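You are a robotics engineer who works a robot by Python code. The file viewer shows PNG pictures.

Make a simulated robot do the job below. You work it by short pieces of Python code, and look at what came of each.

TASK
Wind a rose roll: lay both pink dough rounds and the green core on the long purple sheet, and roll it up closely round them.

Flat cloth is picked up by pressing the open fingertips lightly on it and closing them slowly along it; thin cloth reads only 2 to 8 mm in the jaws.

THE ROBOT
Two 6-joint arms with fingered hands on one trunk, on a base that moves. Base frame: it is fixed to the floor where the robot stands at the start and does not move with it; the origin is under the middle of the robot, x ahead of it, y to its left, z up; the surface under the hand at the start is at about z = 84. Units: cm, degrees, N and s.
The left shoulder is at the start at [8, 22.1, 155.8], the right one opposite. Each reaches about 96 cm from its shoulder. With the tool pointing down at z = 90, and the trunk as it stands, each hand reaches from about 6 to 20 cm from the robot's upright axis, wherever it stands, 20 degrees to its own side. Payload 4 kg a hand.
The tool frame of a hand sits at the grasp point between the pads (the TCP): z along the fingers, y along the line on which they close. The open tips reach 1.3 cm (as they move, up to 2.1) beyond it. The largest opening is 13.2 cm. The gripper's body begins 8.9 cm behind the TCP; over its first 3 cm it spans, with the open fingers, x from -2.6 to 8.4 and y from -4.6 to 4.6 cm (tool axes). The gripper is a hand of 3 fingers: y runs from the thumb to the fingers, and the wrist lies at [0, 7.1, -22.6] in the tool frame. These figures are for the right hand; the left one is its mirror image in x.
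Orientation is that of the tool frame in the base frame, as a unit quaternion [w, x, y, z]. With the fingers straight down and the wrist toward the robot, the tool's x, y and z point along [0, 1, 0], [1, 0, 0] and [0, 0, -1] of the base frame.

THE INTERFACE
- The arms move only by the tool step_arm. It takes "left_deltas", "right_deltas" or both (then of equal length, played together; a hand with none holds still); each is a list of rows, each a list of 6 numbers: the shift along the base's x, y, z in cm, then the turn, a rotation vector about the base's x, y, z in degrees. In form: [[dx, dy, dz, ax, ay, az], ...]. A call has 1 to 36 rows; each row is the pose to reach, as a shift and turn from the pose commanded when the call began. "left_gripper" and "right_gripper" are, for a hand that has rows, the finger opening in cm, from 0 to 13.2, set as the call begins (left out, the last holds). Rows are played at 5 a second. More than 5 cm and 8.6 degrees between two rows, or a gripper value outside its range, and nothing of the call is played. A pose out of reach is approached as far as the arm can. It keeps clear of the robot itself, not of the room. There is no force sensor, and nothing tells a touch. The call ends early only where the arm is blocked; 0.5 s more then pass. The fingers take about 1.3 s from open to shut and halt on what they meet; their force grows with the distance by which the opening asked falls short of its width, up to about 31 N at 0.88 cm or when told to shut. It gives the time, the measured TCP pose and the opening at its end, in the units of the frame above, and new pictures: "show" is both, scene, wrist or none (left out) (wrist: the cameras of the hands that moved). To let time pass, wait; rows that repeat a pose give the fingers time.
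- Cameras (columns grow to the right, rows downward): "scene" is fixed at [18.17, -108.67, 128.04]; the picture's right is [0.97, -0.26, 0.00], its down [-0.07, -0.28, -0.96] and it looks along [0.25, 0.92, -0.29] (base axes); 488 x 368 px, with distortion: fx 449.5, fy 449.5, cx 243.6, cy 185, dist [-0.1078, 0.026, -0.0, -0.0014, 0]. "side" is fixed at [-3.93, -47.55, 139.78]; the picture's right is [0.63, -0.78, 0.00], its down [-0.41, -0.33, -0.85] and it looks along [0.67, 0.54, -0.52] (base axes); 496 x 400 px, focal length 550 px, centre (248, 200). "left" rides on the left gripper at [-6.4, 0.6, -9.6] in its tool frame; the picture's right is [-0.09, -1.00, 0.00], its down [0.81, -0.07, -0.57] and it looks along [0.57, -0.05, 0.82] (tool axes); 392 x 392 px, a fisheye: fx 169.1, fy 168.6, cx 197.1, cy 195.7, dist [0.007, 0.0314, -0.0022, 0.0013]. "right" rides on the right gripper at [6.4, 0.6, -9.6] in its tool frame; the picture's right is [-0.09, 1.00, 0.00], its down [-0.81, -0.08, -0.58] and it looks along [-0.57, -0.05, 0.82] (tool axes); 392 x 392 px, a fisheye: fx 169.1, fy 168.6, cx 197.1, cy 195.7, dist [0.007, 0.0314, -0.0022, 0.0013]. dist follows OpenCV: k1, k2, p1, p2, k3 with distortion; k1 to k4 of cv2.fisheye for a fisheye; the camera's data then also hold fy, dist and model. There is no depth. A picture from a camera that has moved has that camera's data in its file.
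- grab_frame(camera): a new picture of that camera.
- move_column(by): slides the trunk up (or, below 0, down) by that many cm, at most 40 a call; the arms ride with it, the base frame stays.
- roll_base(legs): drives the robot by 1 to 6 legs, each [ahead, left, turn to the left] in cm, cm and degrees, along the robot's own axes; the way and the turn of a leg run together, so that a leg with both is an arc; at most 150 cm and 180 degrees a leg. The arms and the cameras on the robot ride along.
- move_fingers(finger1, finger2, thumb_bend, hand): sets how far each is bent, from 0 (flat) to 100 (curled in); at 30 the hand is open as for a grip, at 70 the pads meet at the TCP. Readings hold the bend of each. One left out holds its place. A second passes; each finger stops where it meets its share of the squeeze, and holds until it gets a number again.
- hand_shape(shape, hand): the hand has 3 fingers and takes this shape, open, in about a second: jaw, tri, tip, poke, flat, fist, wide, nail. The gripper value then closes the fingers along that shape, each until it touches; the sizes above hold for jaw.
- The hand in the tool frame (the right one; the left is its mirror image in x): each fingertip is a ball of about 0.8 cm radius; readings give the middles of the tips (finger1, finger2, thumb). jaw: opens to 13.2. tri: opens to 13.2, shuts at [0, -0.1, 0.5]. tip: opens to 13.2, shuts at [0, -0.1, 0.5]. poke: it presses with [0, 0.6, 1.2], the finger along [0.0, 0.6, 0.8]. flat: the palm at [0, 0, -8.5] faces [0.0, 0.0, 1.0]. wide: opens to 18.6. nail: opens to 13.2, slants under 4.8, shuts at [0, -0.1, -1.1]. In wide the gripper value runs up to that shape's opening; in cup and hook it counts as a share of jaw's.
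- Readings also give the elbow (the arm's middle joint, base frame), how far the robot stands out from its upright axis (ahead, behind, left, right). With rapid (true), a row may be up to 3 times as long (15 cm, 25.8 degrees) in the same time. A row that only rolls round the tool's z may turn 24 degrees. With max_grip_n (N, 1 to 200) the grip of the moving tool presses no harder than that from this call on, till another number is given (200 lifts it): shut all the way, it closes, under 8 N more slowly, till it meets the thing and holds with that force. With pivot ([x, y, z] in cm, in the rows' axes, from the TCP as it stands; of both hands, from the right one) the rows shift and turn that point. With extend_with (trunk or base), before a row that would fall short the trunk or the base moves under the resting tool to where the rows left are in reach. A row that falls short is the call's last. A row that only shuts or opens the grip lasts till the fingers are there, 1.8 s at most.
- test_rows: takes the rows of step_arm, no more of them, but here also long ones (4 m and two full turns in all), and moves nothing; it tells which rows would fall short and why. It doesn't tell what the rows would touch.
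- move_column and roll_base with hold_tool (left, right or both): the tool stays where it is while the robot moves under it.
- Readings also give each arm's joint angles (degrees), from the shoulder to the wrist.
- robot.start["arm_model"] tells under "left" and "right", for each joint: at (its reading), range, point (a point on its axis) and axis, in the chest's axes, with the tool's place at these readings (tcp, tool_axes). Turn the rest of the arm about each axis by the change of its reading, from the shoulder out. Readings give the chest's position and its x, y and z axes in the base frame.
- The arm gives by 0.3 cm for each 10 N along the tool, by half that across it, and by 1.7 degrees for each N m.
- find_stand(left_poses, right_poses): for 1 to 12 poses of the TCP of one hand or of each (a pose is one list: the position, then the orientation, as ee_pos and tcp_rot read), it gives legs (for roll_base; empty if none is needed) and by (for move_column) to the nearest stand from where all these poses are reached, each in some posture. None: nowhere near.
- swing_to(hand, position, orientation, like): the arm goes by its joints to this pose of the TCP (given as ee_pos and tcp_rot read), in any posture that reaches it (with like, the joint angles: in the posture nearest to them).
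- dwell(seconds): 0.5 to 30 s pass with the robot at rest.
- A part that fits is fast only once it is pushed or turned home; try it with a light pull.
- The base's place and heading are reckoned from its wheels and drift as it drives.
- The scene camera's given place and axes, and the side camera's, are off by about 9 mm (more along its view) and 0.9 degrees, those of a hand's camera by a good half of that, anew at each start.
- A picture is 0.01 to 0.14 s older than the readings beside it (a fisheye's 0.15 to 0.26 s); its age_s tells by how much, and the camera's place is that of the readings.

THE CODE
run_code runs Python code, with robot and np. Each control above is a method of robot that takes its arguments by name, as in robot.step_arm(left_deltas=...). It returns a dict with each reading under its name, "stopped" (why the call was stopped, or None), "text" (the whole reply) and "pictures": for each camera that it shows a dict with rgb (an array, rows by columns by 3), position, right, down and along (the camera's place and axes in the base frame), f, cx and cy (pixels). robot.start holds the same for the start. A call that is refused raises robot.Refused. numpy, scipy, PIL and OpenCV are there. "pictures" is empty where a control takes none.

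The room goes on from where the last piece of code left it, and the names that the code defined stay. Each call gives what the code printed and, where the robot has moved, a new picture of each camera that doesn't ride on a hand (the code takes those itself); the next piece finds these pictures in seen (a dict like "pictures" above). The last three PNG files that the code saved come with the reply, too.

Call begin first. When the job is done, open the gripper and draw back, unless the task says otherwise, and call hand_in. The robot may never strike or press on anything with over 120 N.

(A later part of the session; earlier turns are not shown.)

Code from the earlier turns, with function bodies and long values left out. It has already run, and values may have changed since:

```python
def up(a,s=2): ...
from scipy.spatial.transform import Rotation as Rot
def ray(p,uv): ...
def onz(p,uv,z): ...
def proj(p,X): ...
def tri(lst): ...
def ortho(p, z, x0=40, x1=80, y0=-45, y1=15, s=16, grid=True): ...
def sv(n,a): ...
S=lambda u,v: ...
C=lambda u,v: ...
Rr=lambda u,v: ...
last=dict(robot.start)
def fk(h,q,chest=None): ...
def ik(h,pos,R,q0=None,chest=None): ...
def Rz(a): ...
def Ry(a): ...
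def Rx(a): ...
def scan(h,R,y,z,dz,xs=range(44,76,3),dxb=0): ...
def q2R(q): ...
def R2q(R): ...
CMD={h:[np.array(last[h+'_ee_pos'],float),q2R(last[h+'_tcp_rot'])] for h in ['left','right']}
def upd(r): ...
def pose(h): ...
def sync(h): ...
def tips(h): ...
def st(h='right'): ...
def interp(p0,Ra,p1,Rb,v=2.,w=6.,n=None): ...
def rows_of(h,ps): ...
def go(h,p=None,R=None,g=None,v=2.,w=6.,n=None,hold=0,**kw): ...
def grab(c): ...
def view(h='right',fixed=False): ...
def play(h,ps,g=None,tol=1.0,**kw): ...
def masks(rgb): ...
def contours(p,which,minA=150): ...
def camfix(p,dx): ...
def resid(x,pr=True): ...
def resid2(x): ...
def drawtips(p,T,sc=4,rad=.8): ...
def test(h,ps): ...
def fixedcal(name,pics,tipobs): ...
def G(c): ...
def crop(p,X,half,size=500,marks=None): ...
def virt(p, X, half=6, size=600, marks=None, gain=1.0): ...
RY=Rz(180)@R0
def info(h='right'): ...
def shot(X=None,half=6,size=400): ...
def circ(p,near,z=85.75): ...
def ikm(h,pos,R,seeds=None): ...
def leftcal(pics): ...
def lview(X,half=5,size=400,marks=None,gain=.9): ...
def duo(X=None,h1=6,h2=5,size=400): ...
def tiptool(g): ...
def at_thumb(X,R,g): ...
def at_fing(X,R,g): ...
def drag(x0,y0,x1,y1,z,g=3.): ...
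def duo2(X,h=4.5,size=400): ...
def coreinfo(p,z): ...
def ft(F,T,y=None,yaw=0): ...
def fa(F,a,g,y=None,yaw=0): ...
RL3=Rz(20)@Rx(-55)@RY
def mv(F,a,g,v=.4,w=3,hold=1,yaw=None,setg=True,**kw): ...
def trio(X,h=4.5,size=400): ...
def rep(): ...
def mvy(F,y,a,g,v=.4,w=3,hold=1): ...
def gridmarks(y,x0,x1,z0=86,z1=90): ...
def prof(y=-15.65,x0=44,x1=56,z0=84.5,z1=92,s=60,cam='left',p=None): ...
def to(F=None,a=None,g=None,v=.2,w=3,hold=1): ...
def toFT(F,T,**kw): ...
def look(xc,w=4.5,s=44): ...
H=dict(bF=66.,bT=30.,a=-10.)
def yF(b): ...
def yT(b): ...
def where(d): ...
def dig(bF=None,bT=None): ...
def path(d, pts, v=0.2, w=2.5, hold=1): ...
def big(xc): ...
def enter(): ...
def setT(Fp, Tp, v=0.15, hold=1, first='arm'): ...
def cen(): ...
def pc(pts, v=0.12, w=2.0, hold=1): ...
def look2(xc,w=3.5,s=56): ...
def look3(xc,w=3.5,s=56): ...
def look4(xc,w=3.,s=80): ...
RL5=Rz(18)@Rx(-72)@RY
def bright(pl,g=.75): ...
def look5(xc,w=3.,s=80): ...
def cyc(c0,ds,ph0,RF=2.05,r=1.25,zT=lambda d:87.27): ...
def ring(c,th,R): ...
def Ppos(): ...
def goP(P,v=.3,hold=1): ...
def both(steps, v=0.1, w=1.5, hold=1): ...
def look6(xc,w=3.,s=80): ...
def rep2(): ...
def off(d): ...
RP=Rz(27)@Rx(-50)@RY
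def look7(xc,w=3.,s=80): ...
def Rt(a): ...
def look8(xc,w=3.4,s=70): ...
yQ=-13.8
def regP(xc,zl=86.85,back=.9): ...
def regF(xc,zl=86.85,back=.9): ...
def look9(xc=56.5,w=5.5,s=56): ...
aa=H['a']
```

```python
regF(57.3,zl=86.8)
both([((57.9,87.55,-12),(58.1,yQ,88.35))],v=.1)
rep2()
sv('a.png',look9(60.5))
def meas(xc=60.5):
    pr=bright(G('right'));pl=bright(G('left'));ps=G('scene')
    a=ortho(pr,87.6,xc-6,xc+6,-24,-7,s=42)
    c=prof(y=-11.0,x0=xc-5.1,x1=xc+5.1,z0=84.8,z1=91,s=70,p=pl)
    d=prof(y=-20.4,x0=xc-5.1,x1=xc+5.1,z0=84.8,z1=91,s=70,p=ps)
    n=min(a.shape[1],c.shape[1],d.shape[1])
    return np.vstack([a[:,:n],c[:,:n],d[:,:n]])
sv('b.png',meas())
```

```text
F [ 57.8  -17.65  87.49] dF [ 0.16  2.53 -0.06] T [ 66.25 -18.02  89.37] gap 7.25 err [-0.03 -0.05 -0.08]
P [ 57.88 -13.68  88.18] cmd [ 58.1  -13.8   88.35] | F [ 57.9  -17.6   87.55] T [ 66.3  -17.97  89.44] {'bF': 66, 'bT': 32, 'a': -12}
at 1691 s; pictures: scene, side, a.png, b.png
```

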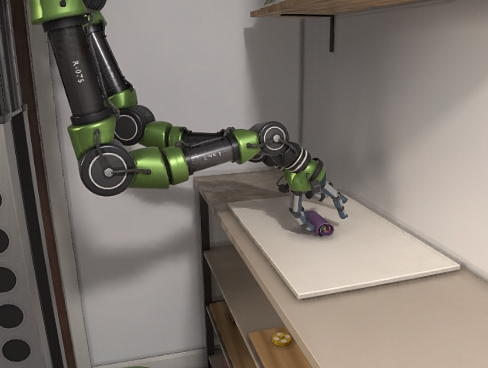

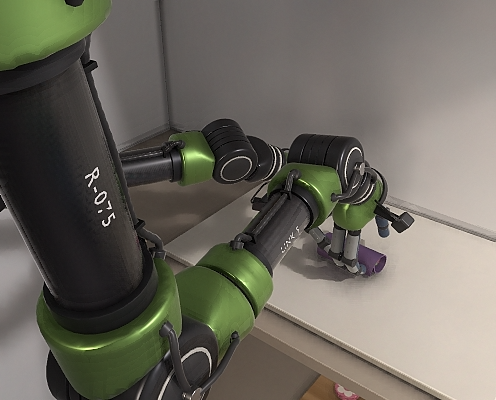

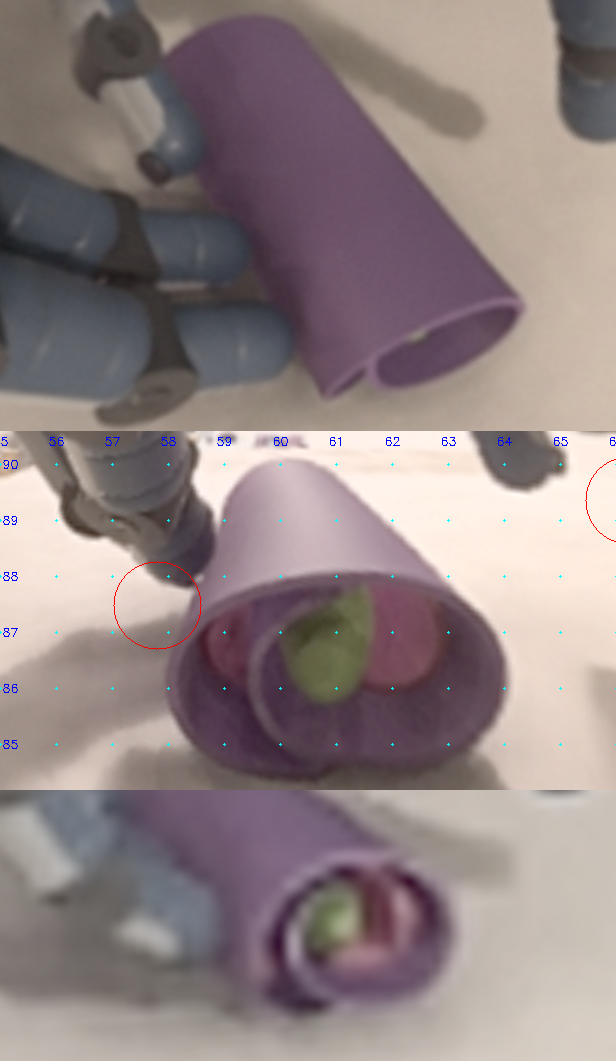

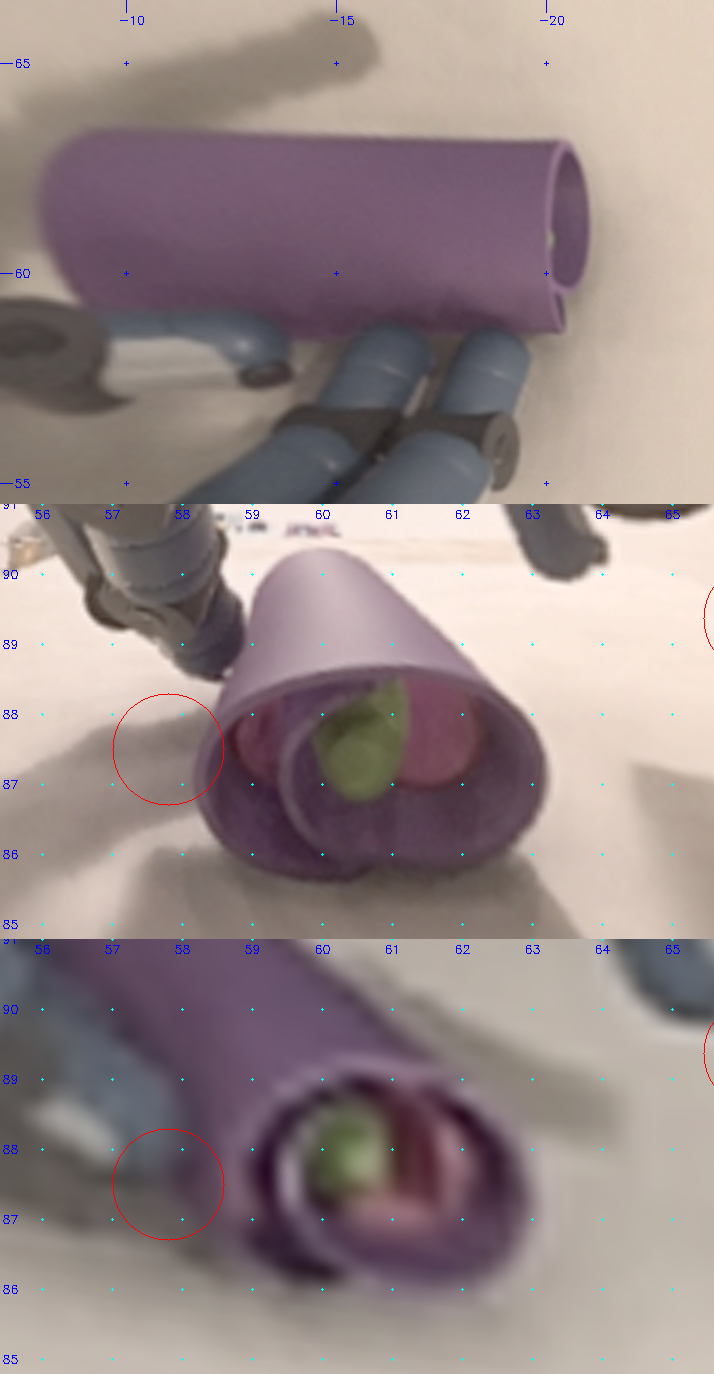

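```python
regP(57.95,zl=86.9)
sv('c.png',look9(60.5))
both([((58.5,88.25,-12),(58.55,yQ,87.65))],v=.1)
rep2()
sv('a.png',look9(61))
sv('b.png',meas(61))
```

```text
F [ 58.42 -17.63  88.29] dF [ 0.16  2.53 -0.06] T [ 66.85 -18.    90.2 ] gap 7.25 err [-0.02 -0.03  0.03]
P [ 58.55 -13.71  87.39] cmd [ 58.55 -13.8   87.65] | F [ 58.5  -17.6   88.25] T [ 66.9  -17.97  90.14] {'bF': 66, 'bT': 32, 'a': -12}
at 1698 s; pictures: scene, side, c.png, a.png, b.png
```

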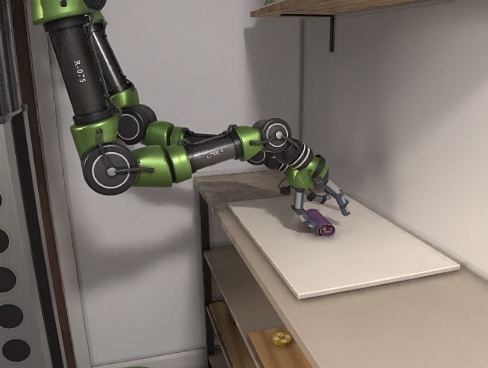

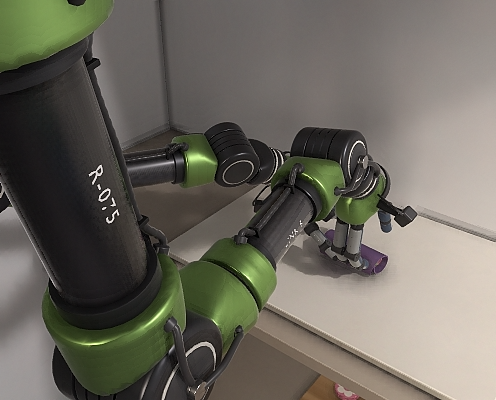

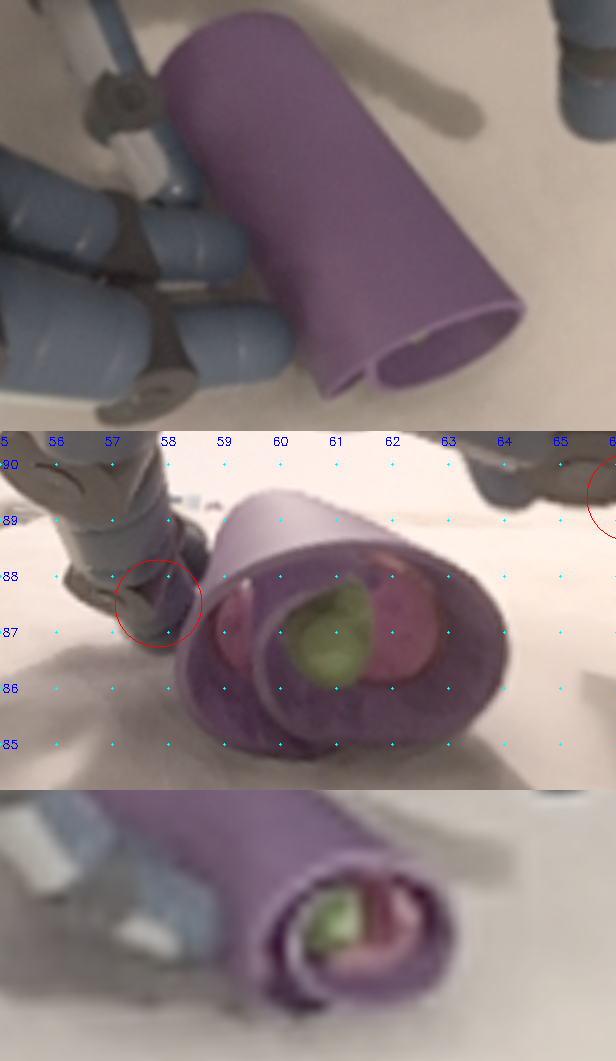

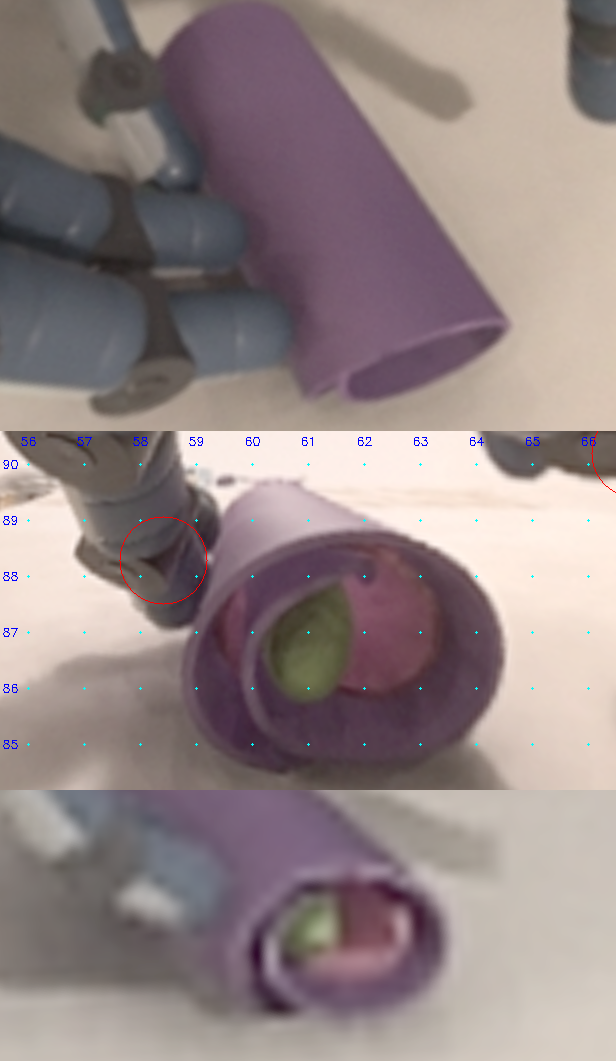

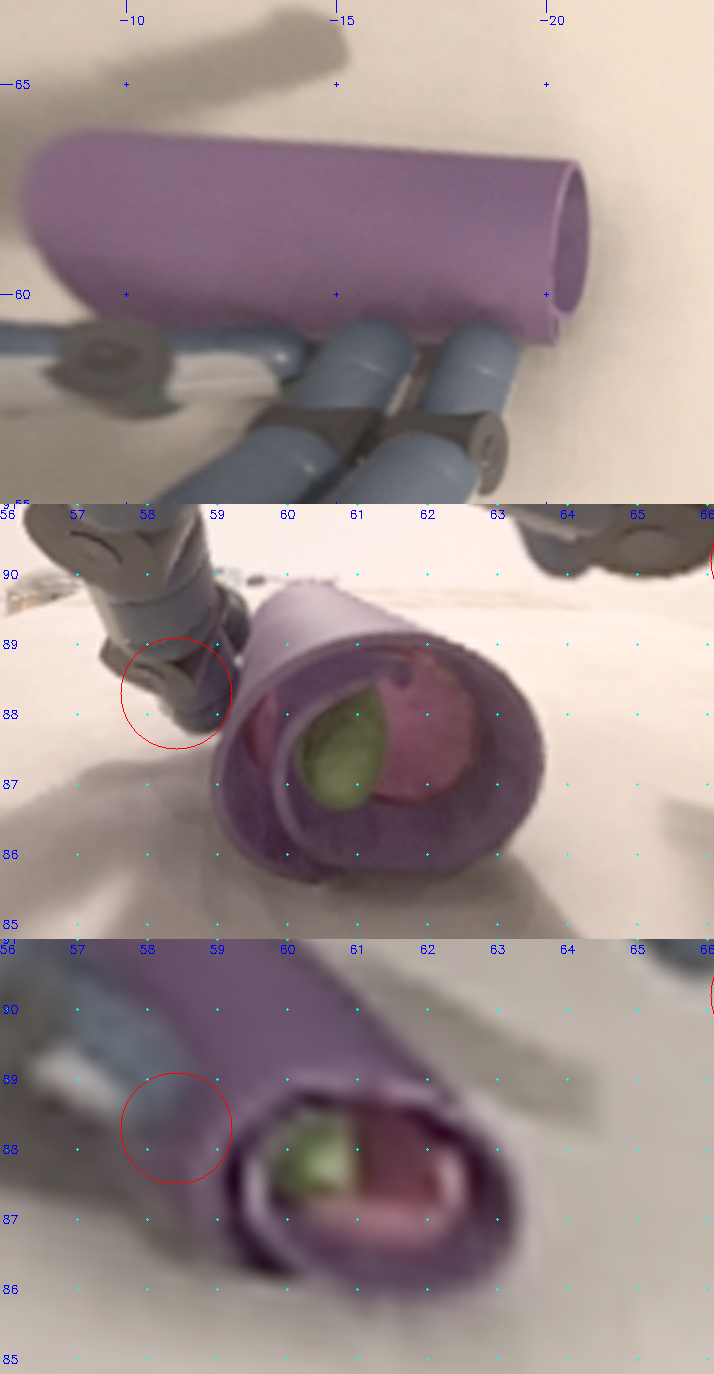

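```python
regF(58.35,zl=87.0)
sv('c.png',look9(61))
both([((57.8,87.0,-12),(57.95,yQ,87.4))],v=.1,hold=3)
rep2()
sv('a.png',look9(61))
both([((57.2,87.0,-12),(57.3,yQ,87.2))],v=.1,hold=5)
rep2()
sv('b.png',look9(61))
```

```text
F [ 57.69 -17.53  86.89] dF [ 0.16  2.53 -0.06] T [ 66.12 -17.9   88.8 ] gap 7.25 err [-0.05  0.07 -0.12]
P [ 57.85 -13.7   87.22] cmd [ 57.95 -13.8   87.4 ] | F [ 57.8 -17.6  87. ] T [ 66.2  -17.97  88.89] {'bF': 66, 'bT': 32, 'a': -12}
F [ 57.16 -17.54  87.1 ] dF [ 0.16  2.53 -0.06] T [ 65.59 -17.91  89.01] gap 7.25 err [0.02 0.06 0.09]
P [ 57.16 -13.75  87.05] cmd [ 57.3 -13.8  87.2] | F [ 57.2 -17.6  87. ] T [ 65.6  -17.97  88.89] {'bF': 66, 'bT': 32, 'a': -12}
at 1707 s; pictures: scene, side, c.png, a.png, b.png
```

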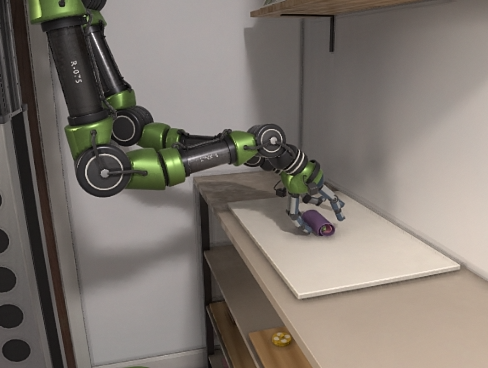

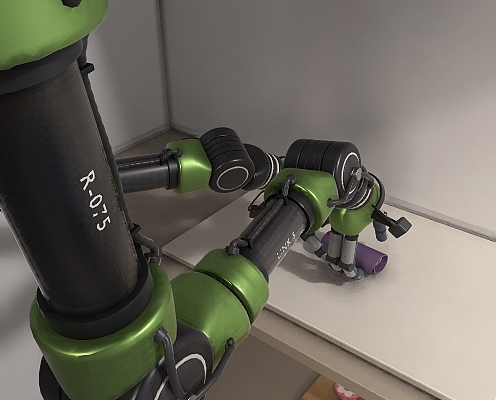

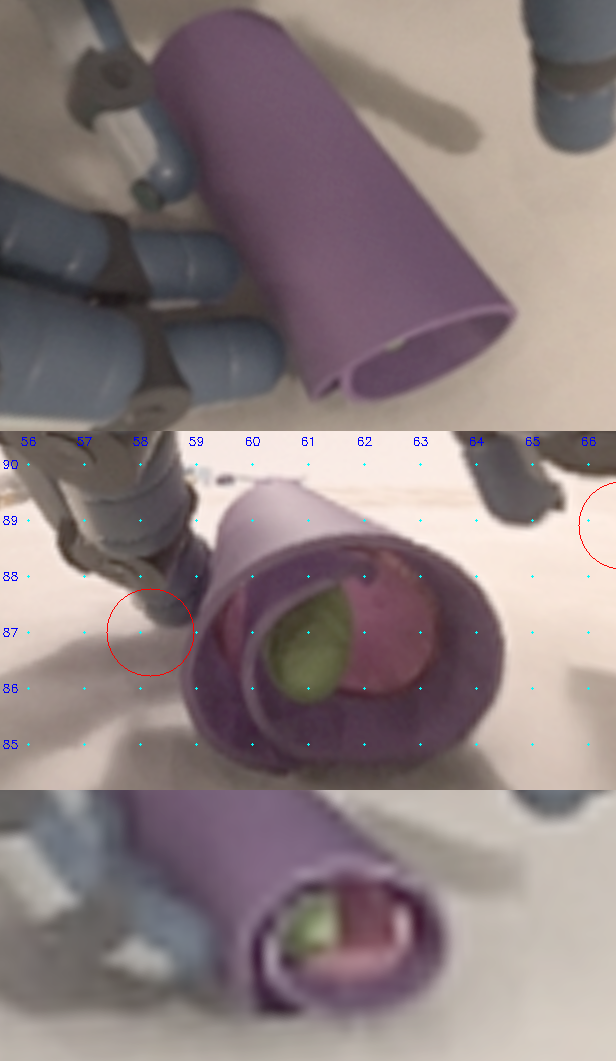

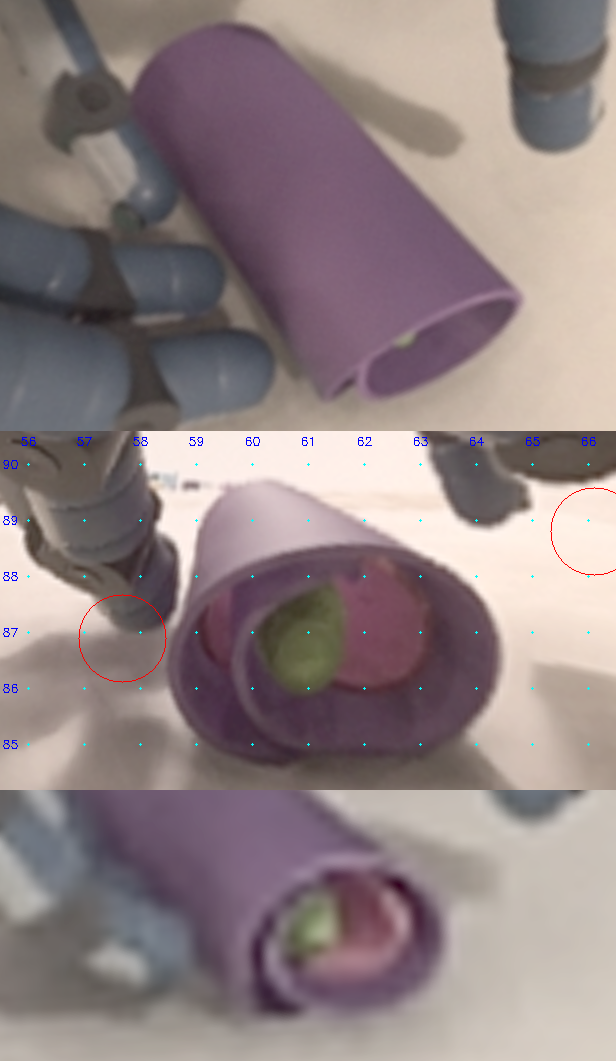

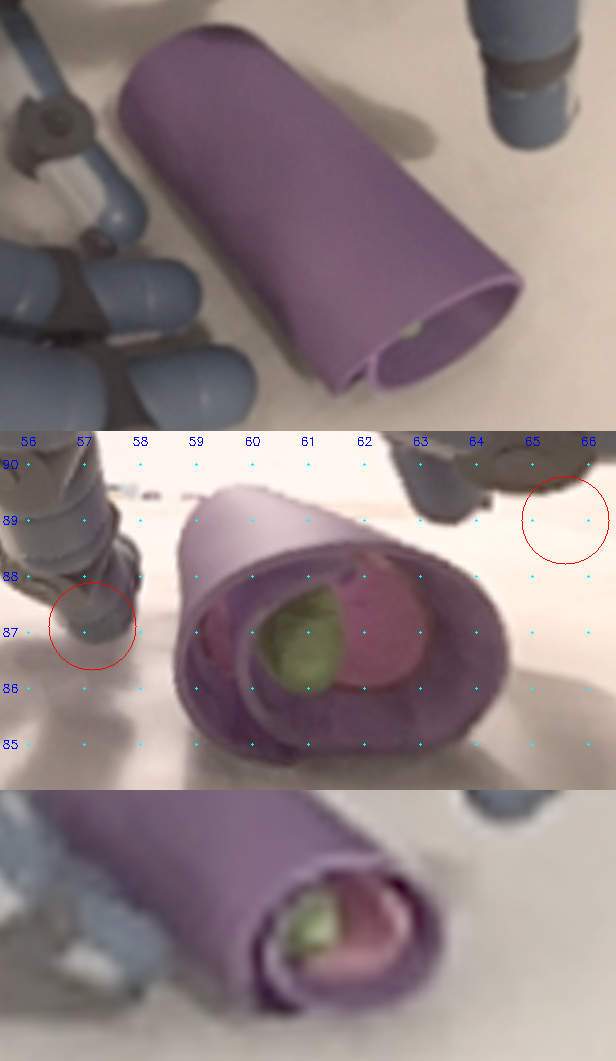

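```python
for n,R in (('RP',RP),('RL3',RL3),('RL5',RL5)):
    print(n,Rot.from_matrix(R@RY.T).as_euler('xyz',degrees=True).round(1),'cam off',(R@np.array([-6.4,.6,-9.6])).round(1),'along',(R@np.array([.57,-.05,.82])).round(2))
path('F',[(56.5,87.5,-12),(56.5,92,-12)],v=.8)
goP((56.5,-13.0,87.4),v=.5,hold=0)
goP((56.5,-7.5,87.4),v=.8,hold=0)
goP((60.2,-7.5,87.0),v=.8,hold=2)
go('right',(61,-13.5,94),Rt(-10),v=1.);H['a']=-10;dig(40,30)
robot.dwell(seconds=.5)
pr=bright(G('right'));pl=bright(G('left'));print(pr['position'],pl['position'])
sv('a.png',ortho(pr,87.5,55,67,-24,-7,s=50))
sv('b.png',prof(y=-13,x0=57,x1=66,z0=84,z1=91,s=90,p=pl))
```

```text
RP [-50.   0.  27.] cam off [-5.7  9.9  1.3] along [ 0.5  -0.86 -0.09]
RL3 [-55.   0.  20.] cam off [-4.5 10.6  0.3] along [ 0.39 -0.92 -0.  ]
RL5 [-72.   0.  18.] cam off [-4.  10.4 -3.1] along [ 0.34 -0.89  0.29]
[ 58.53 -19.62 103.47] [61.2   5.14 90.37]
at 1717 s; pictures: scene, side, a.png, b.png
```

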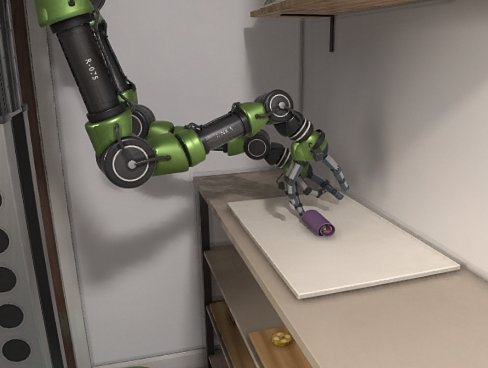

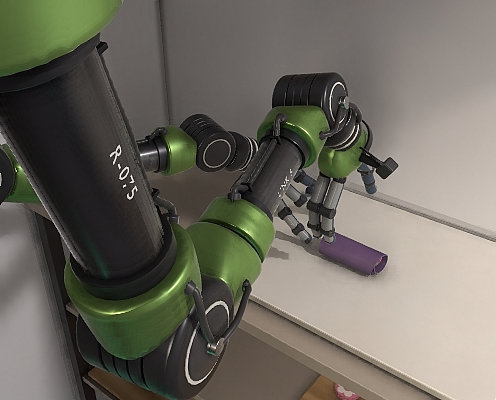

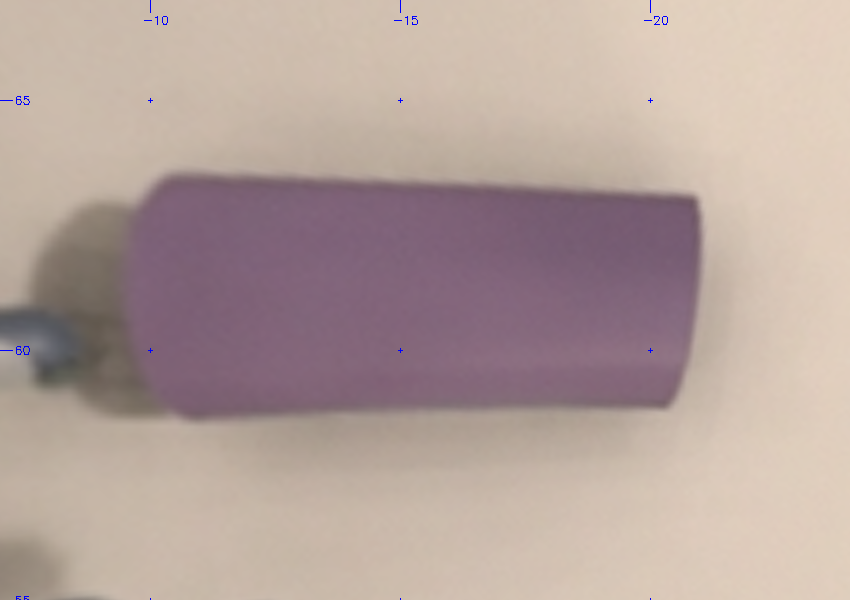

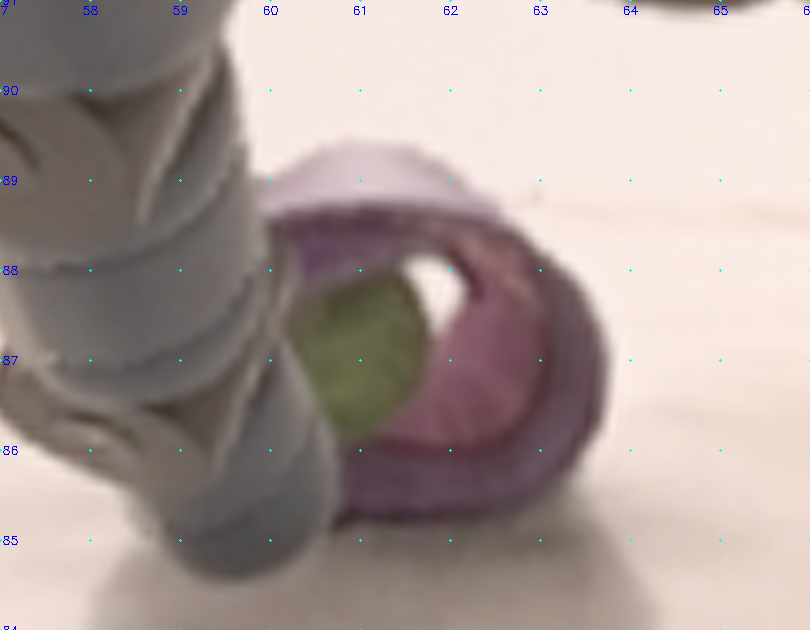

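```python
go('right',(57,-20,98),Rt(-10),v=1.5)
goP((59,-6,91),v=1.,hold=0)
def viewL(cam,R=RL5): go('left',np.array(cam,float)-R@np.array([-6.4,.6,-9.6]),R,v=1.,w=3,hold=2)
viewL((61.2,3,89.8))
print(tips('left').round(1))
robot.dwell(seconds=.5)
pl=bright(G('left'));print(pl['position'])
sv('b.png',prof(y=-13,x0=57,x1=66,z0=84,z1=91,s=90,p=pl))
sv('a.png',pl['rgb'])
```

```text
[[58.1 -9.7 91.6]
 [66.2 -4.7 94.8]
 [72.6 -5.1 92.9]]
[61.04  2.82 90.81]
at 1724 s; pictures: scene, side, b.png, a.png
```

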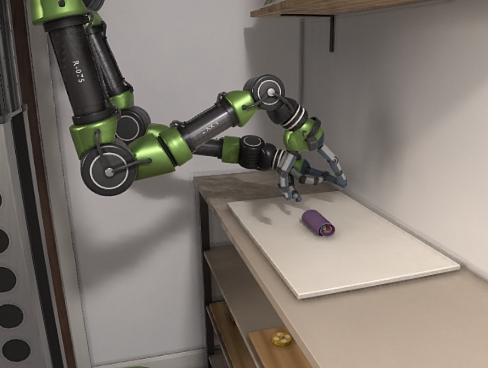

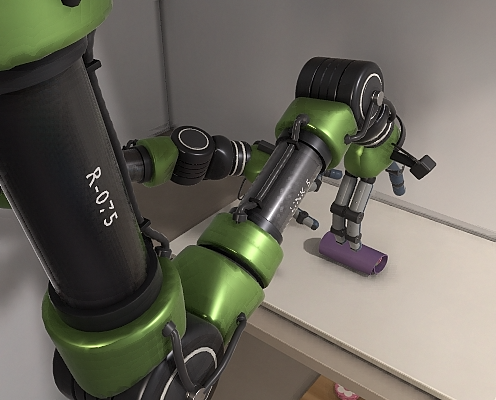

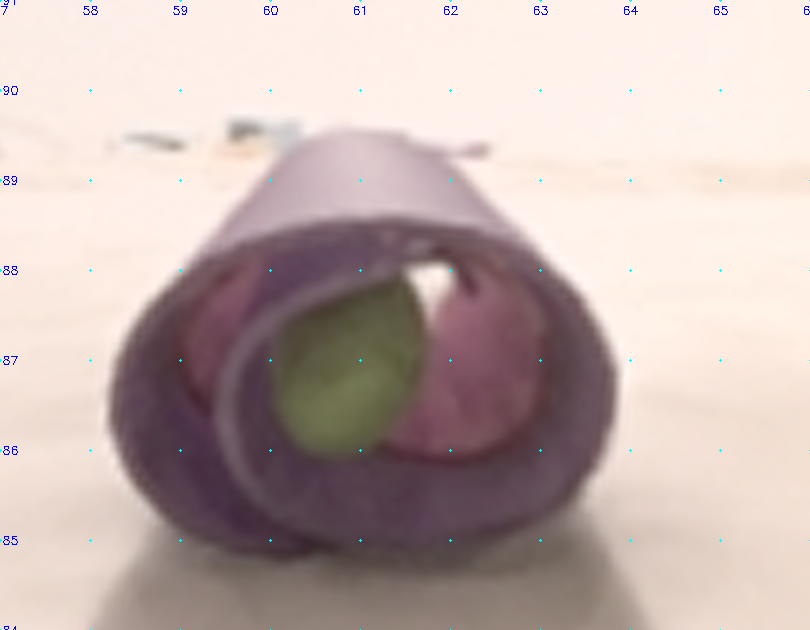

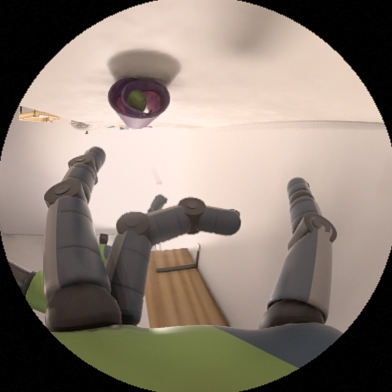

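```python
p,R=pose('left');print(p.round(2),CMD['left'][0].round(2),np.degrees(Rot.from_matrix(R@CMD['left'][1].T).as_rotvec()).round(2))
print((p+R@np.array([-6.4,.6,-9.6])).round(2))
print(last['text'][:1500] if isinstance(last,dict) and 'text' in last else last)
```

```text
[65.14 -7.27 92.94] [65.2  -7.38 92.92] [-0.2  -0.18  0.21]
[61.11  3.08 89.77]
t: 1723.4
left_ee_pos: [65.14, -7.27, 92.94]
left_tcp_rot: [0.345, 0.654, -0.474, 0.478]
left_finger_gap: 13.79
left_shape: fingers
left_bend: [30.0, 90.0, 28.0]
left_fingertips: [[-1.19, 7.43, 0.48], [1.18, -1.81, -2.54], [-0.01, -7.79, 0.25]]
left_joint angles: [-14.4, 11.8, 0.0, 70.8, 67.7, -16.8, -172.3]
left_elbow: [19.17, 19.46, 108.1]
right_ee_pos: [56.88, -19.74, 97.97]
right_tcp_rot: [0.061, -0.685, 0.723, -0.063]
right_finger_gap: 11.81
right_shape: fingers
right_bend: [40.0, 40.0, 29.0]
right_fingertips: [[1.18, 5.67, 0.47], [-1.2, 5.67, 0.54], [-0.05, -7.51, 0.44]]
right_joint angles: [-4.5, 3.1, 0.0, 114.2, -6.3, -67.4, -172.6]
right_elbow: [13.55, -21.53, 106.87]
left joints allow a turn about the tool's z of: [0.0, 0.0]
trunk travel left (down, up): [-69.1, 14.9]
robot x, y, heading: [0.07, -0.02, -0.0]
stands out: [73.9, 29.0, 30.8, 29.8]
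chest position: [0.43, 0.06, 143.93]
chest axes: [[1.0, 0.0, -0.0023], [0.0, 1.0, 0.0003], [0.0023, -0.0003, 1.0]]
at 1724 s; pictures: none, as the robot has not moved
```

```python
viewL((61.2,4.5,89.8))
YC=-14.8;YAW=-1.0
dig(66,38)
H['a']=-10
path('F',[(57.4,92,0)],v=1.,w=3)
print(where('T').round(2))
setT((57.4,91),(64.9,90.8),v=.5)
aa=H['a']
path('F',[(57.4,87.3,aa)],v=.5)
rep()
def look10(xc=61.2):
    robot.dwell(seconds=.5)
    a=prof(y=-13.,x0=xc-4.5,x1=xc+4.5,z0=84.5,z1=90.8,s=62,p=bright(G('left')))
    n=a.shape[1]
    b=shot(np.array([xc,-15.6,87.3]),6.5,n)[int(n*.1):int(n*.9)]
    c=virt(G('scene'),(xc,-20,87.3),4.5,n,gain=1.5)['rgb'][int(n*.22):int(n*.78)]
    return np.vstack([b,a,c])
sv('a.png',look10())
```

```text
t: 1726.3
left_ee_pos: [65.19, -5.92, 92.97]
left_tcp_rot: [0.345, 0.654, -0.474, 0.478]
left_finger_gap: 13.79
left_shape: fingers
left_bend: [30.0, 90.0, 28.0]
left_fingertips: [[-1.19, 7.43, 0.48], [1.18, -1.81, -2.54], [-0.01, -7.79, 0.25]]
left_joint angles: [-12.6, 11.3, 0.0, 71.7, 68.5, -18.7, -173.4]
left_elbow: [18.93, 19.69, 107.98]
right_ee_pos: [56.88, -19.74, 97.98]
right_tcp_rot: [0.061, -0.685, 0.723, -0.063]
right_finger_gap: 6.27
right_shape: fingers
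right_bend: [66.0, 66.0, 38.0]
right_fingertips: [[1.19, 1.52, 0.51], [-1.16, 1.5, 0.49], [0.01, -6.21, 0.38]]
right_joint angles: [-4.5, 3.1, 0.0, 114.2, -6.3, -67.4, -172.6]
right_elbow: [13.55, -21.53, 106.87]
right hand out of reach, approached as far as the arm can: row 1 (row 1: joint 6 at its end (1 is at the shoulder); short by 0.8 cm and 3.0 degrees)
right joints allow a turn about the tool's z of: [90.0, 0.0]
trunk travel left (down, up): [-69.1, 14.9]
robot x, y, heading: [0.07, -0.02, -0.0]
stands out: [74.0, 29.0, 30.6, 29.8]
chest position: [0.43, 0.07, 143.93]
chest axes: [[1.0, 0.0, -0.0023], [0.0, 1.0, 0.0002], [0.0023, -0.0002, 1.0]]
right t 1726.3 pos [ 56.88 -19.74  97.98] err [-1.96 -4.91  5.48] roterr [ -0.25 -10.06  -2.09] gap 6.27 bend [66.0, 66.0, 38.0] q [  -4.    3.    0.  114.   -6.  -67. -173.]
   tips [ 55.41 -20.85  97.21] [ 55.55 -18.51  97.24] [ 63.05 -20.08  98.69]
Traceback (most recent call last):
  File "code199", line 5, in <module>
    path('F',[(57.4,92,0)],v=1.,w=3)
    ~~~~^^^^^^^^^^^^^^^^^^^^^^^^^^^^
  File "code64", line 25, in path
    return play('right',ps+[ps[-1]]*hold)
  File "code7", line 18, in play
    print(r['text']);st(h);sync(h);raise RuntimeError('short/stopped')
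                                   ^^^^^^^^^^^^^^^^^^^^^^^^^^^^^^^^^^^
RuntimeError: short/stopped
at 1726 s; pictures: scene, side
```

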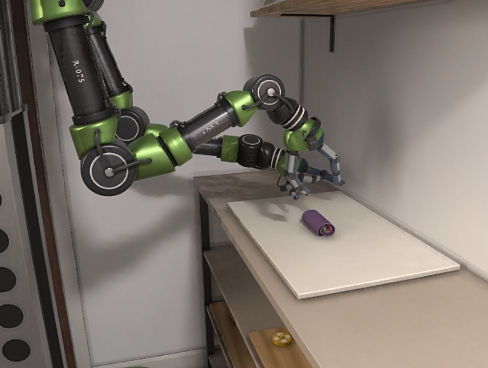

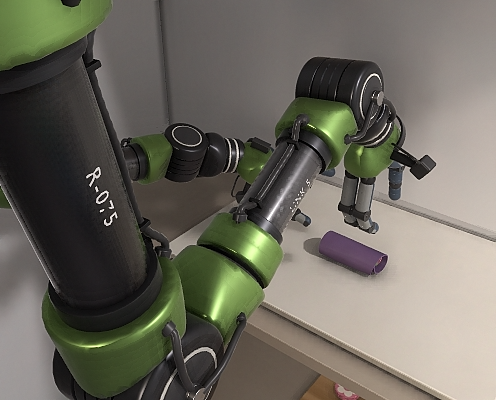

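```python
upd(robot.move_column(by=10));sync('left');sync('right')
print(CMD['right'][0],CMD['left'][0])
H['a']=-10
def fpose(x,y,z,a): R=Rt(a);return (np.array([x,y,z])-R@off('F'),R)
ps=[fpose(56,-16,97,-10),fpose(57.4,-14.8,92,-3),fpose(57.4,-14.8,87.3,0),fpose(57.4,-14.8,87.3,5),fpose(57.4,-17.5,87.3,3)]
r=robot.test_rows(right_deltas=rows_of('right',ps));print(r['text'][:900])
```

```text
[ 57.07 -19.66 107.79] [ 65.15  -5.9  102.83]
every row is in reach
right fingertips at the last pose, as now bent (base frame): [[57.2, -18.7, 87.4], [57.3, -16.3, 87.4], [64.9, -17.7, 87.1]]
at 1728 s; pictures: scene, side
```

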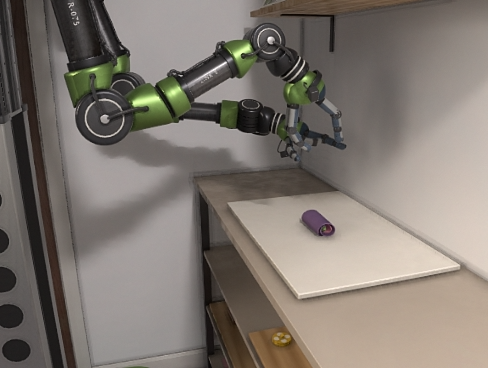

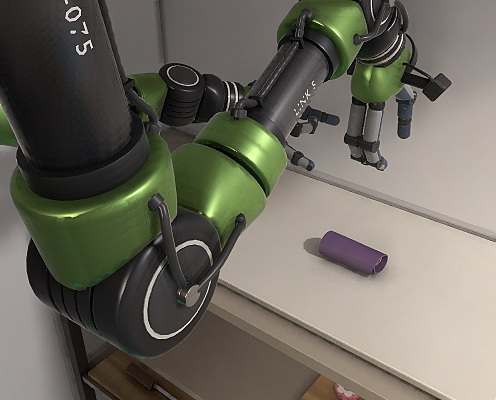

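```python
path('F',[(56,97,-10,-16)],v=1.5,w=3,hold=0)
viewL((61.2,4.5,89.8))
path('F',[(57.4,92,-3)],v=1.,w=3)
setT((57.4,91),(64.9,90.8),v=.5)
aa=H['a']
path('F',[(57.4,87.3,aa)],v=.5)
rep()
def look10(xc=61.2):
    robot.dwell(seconds=.5)
    a=prof(y=-13.,x0=xc-4.5,x1=xc+4.5,z0=84.5,z1=90.8,s=62,p=bright(G('left')))
    n=a.shape[1]
    b=shot(np.array([xc,-15.6,87.3]),6.5,n)[int(n*.1):int(n*.9)]
    c=virt(G('scene'),(xc,-20,87.3),4.5,n,gain=1.5)['rgb'][int(n*.22):int(n*.78)]
    return np.vstack([b,a,c])
sv('a.png',look10())
```

```text
t: 1728.9
left_ee_pos: [65.12, -5.9, 102.84]
left_tcp_rot: [0.345, 0.654, -0.474, 0.478]
left_finger_gap: 13.79
left_shape: fingers
left_bend: [30.0, 90.0, 28.0]
left_fingertips: [[-1.19, 7.43, 0.48], [1.18, -1.81, -2.54], [-0.01, -7.79, 0.25]]
left_joint angles: [-12.5, 11.1, 0.0, 72.5, 67.2, -18.9, -172.0]
left_elbow: [19.03, 19.54, 117.24]
right_ee_pos: [56.99, -19.28, 107.18]
right_tcp_rot: [0.061, -0.688, 0.721, -0.063]
right_finger_gap: 6.27
right_shape: fingers
right_bend: [66.0, 66.0, 38.0]
right_fingertips: [[1.19, 1.52, 0.51], [-1.16, 1.5, 0.49], [0.01, -6.21, 0.38]]
right_joint angles: [-5.0, 3.0, 0.0, 113.8, -6.4, -67.0, -172.5]
right_elbow: [13.53, -21.57, 116.27]
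right hand out of reach, approached as far as the arm can: row 1 (row 1: joint 6 at its end (1 is at the shoulder); short by 0.6 cm and 1.0 degrees)
right joints allow a turn about the tool's z of: [90.0, 0.0]
trunk travel left (down, up): [-79.1, 4.9]
robot x, y, heading: [0.07, -0.02, -0.0]
stands out: [74.0, 29.0, 30.6, 29.9]
chest position: [0.3, -0.05, 153.59]
chest axes: [[1.0, 0.0, -0.0024], [0.0, 1.0, 0.0002], [0.0024, -0.0002, 1.0]]
right t 1728.9 pos [ 56.99 -19.28 107.18] err [-0.34 -3.26  9.44] roterr [ 0.07 -0.06 -1.68] gap 6.27 bend [66.0, 66.0, 38.0] q [  -5.    3.    0.  114.   -6.  -67. -172.]
   tips [ 55.53 -20.4  106.41] [ 55.65 -18.06 106.44] [ 63.16 -19.58 107.89]
Traceback (most recent call last):
  File "code201", line 1, in <module>
    path('F',[(56,97,-10,-16)],v=1.5,w=3,hold=0)
    ~~~~^^^^^^^^^^^^^^^^^^^^^^^^^^^^^^^^^^^^^^^^
  File "code64", line 25, in path
    return play('right',ps+[ps[-1]]*hold)
  File "code7", line 18, in play
    print(r['text']);st(h);sync(h);raise RuntimeError('short/stopped')
                                   ^^^^^^^^^^^^^^^^^^^^^^^^^^^^^^^^^^^
RuntimeError: short/stopped
at 1729 s; pictures: scene, side
```

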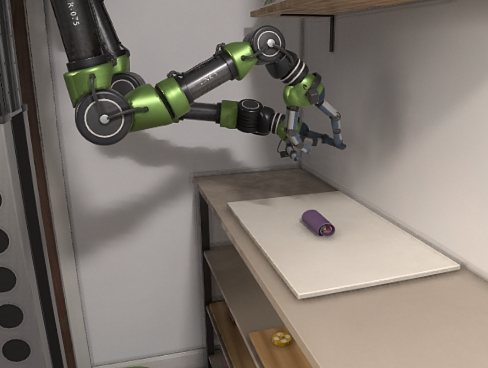

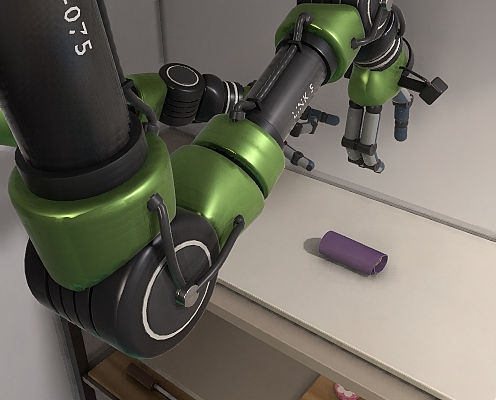

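```python
YAW=-2.8
path('F',[(56,97,-10,-16)],v=1.5,w=3,hold=0)
YAW=-1.5
viewL((61.2,4.5,89.8))
path('F',[(57.4,92,-3)],v=1.,w=3)
setT((57.4,91),(64.9,90.8),v=.5)
aa=H['a']
path('F',[(57.4,87.3,aa)],v=.5)
rep()
def look10(xc=61.2):
    robot.dwell(seconds=.5)
    a=prof(y=-13.,x0=xc-4.5,x1=xc+4.5,z0=84.5,z1=90.8,s=62,p=bright(G('left')))
    n=a.shape[1]
    b=shot(np.array([xc,-15.6,87.3]),6.5,n)[int(n*.1):int(n*.9)]
    c=virt(G('scene'),(xc,-20,87.3),4.5,n,gain=1.5)['rgb'][int(n*.22):int(n*.78)]
    return np.vstack([b,a,c])
sv('a.png',look10())
```

```text
t: 1731.5
left_ee_pos: [64.99, -5.95, 102.28]
left_tcp_rot: [0.344, 0.657, -0.475, 0.474]
left_finger_gap: 13.79
left_shape: fingers
left_bend: [30.0, 90.0, 28.0]
left_fingertips: [[-1.19, 7.43, 0.48], [1.18, -1.81, -2.54], [-0.01, -7.79, 0.25]]
left_joint angles: [-12.7, 11.3, 0.0, 71.5, 67.1, -18.6, -172.3]
left_elbow: [18.82, 19.83, 117.76]
left hand out of reach, approached as far as the arm can: row 2 (row 2: joint 6 at its end (1 is at the shoulder); short by 1.2 cm and 1.0 degrees)
right_ee_pos: [57.38, -16.0, 97.83]
right_tcp_rot: [0.061, -0.688, 0.72, -0.063]
right_finger_gap: 6.27
right_shape: fingers
right_bend: [66.0, 66.0, 38.0]
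right_fingertips: [[1.19, 1.52, 0.51], [-1.16, 1.5, 0.49], [0.01, -6.21, 0.38]]
right_joint angles: [-9.7, 1.0, 0.0, 99.8, -11.9, -51.9, -164.6]
right_elbow: [12.2, -21.45, 115.9]
left joints allow a turn about the tool's z of: [0.0, 0.0]
trunk travel left (down, up): [-79.1, 4.9]
robot x, y, heading: [0.07, -0.02, -0.0]
stands out: [74.0, 29.0, 30.6, 30.4]
chest position: [0.29, -0.05, 153.59]
chest axes: [[1.0, 0.0, -0.0023], [0.0, 1.0, 0.0002], [0.0023, -0.0002, 1.0]]
left t 1731.5 pos [ 64.99  -5.95 102.28] err [-0.21 -0.07  9.36] roterr [0.26 0.19 0.2 ] gap 13.79 bend [30.0, 90.0, 28.0] q [ -13.   11.    0.   72.   67.  -19. -172.]
   tips [ 57.96  -8.35 101.01] [ 66.08  -3.45 104.2 ] [ 72.46  -3.74 102.18]
Traceback (most recent call last):
  File "code202", line 4, in <module>
    viewL((61.2,4.5,89.8))
    ~~~~~^^^^^^^^^^^^^^^^^
  File "code197", line 3, in viewL
    def viewL(cam,R=RL5): go('left',np.array(cam,float)-R@np.array([-6.4,.6,-9.6]),R,v=1.,w=3,hold=2)
                          ~~^^^^^^^^^^^^^^^^^^^^^^^^^^^^^^^^^^^^^^^^^^^^^^^^^^^^^^^^^^^^^^^^^^^^^^^^^
  File "code5", line 44, in go
    return play(h,ps,g,**kw)
  File "code7", line 18, in play
    print(r['text']);st(h);sync(h);raise RuntimeError('short/stopped')
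                                   ^^^^^^^^^^^^^^^^^^^^^^^^^^^^^^^^^^^
RuntimeError: short/stopped
at 1732 s; pictures: scene, side
```

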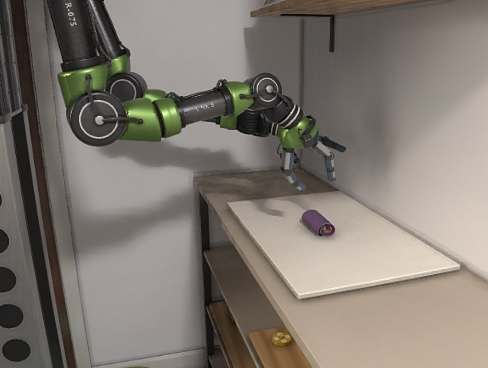

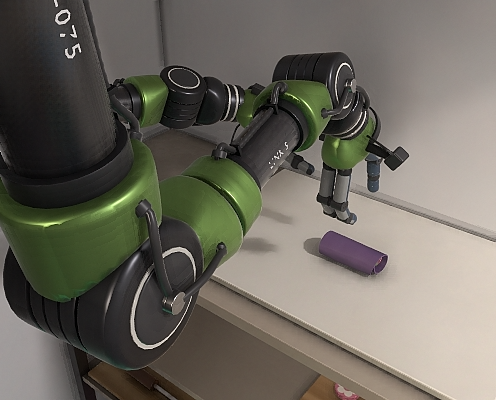

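```python
YAW=-2.8
path('F',[(56,104,-10,-16)],v=1.5,w=3,hold=0)
upd(robot.move_column(by=-9.4));sync('left');sync('right')
print(where('F').round(2),CMD['left'][0].round(2))
path('F',[(57.0,93,-8,-15.3)],v=1.,w=3,hold=0)
YAW=-1.5
path('F',[(57.4,92,-3)],v=1.,w=3)
setT((57.4,91),(64.9,90.8),v=.5)
aa=H['a']
path('F',[(57.4,87.3,aa)],v=.5)
rep()
def look10(xc=61.2):
    robot.dwell(seconds=.5)
    a=prof(y=-13.,x0=xc-4.5,x1=xc+4.5,z0=84.5,z1=90.8,s=62,p=bright(G('left')))
    n=a.shape[1]
    b=shot(np.array([xc,-15.6,87.3]),6.5,n)[int(n*.1):int(n*.9)]
    c=virt(G('scene'),(xc,-20,87.3),4.5,n,gain=1.5)['rgb'][int(n*.22):int(n*.78)]
    return np.vstack([b,a,c])
sv('a.png',look10())
```

```text
[ 55.98 -16.1   94.61] [64.93 -5.93 92.93]
F [ 57.2  -14.86  87.42] dF [0.08 2.35 0.01] T [ 64.92 -15.05  87.23] gap 6.27 err [-0.13 -0.04  0.12]
at 1742 s; pictures: scene, side, a.png
```

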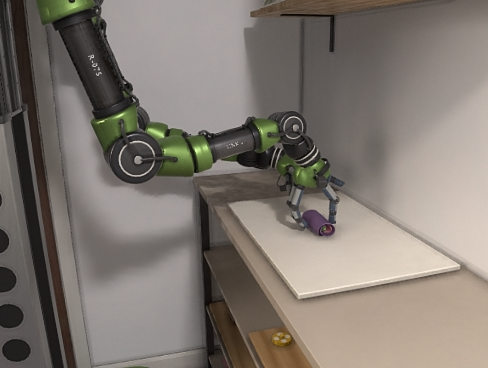

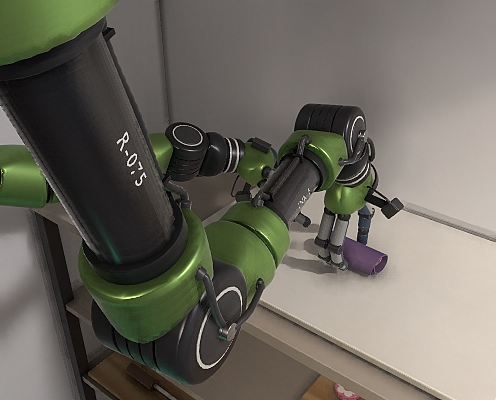

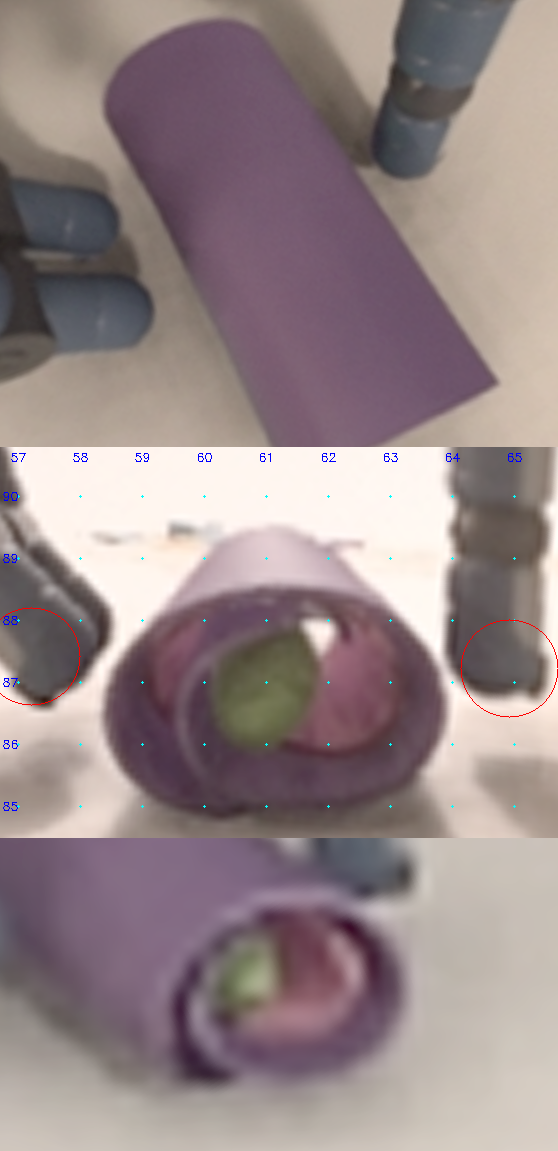

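```python
ims=[]
for Fx,Tx in ((58.2,64.4),(58.3,63.7),(58.4,63.1)):
    setT((Fx,87.25),(Tx,87.1),v=.12);rep();ims.append(look10())
sv('a.png',np.hstack(ims))
```

```text
F [ 58.09 -14.8   87.29] dF [0.08 2.35 0.01] T [ 64.49 -14.97  87.07] gap 4.99 err [-0.04  0.02  0.04]
F [ 58.17 -14.81  87.38] dF [0.08 2.35 0.02] T [ 63.73 -14.97  87.16] gap 4.27 err [-0.06 -0.    0.12]
F [ 58.34 -14.77  87.29] dF [0.08 2.35 0.02] T [ 63.19 -14.9   87.13] gap 3.46 err [0.   0.05 0.05]
at 1749 s; pictures: scene, side, a.png
```

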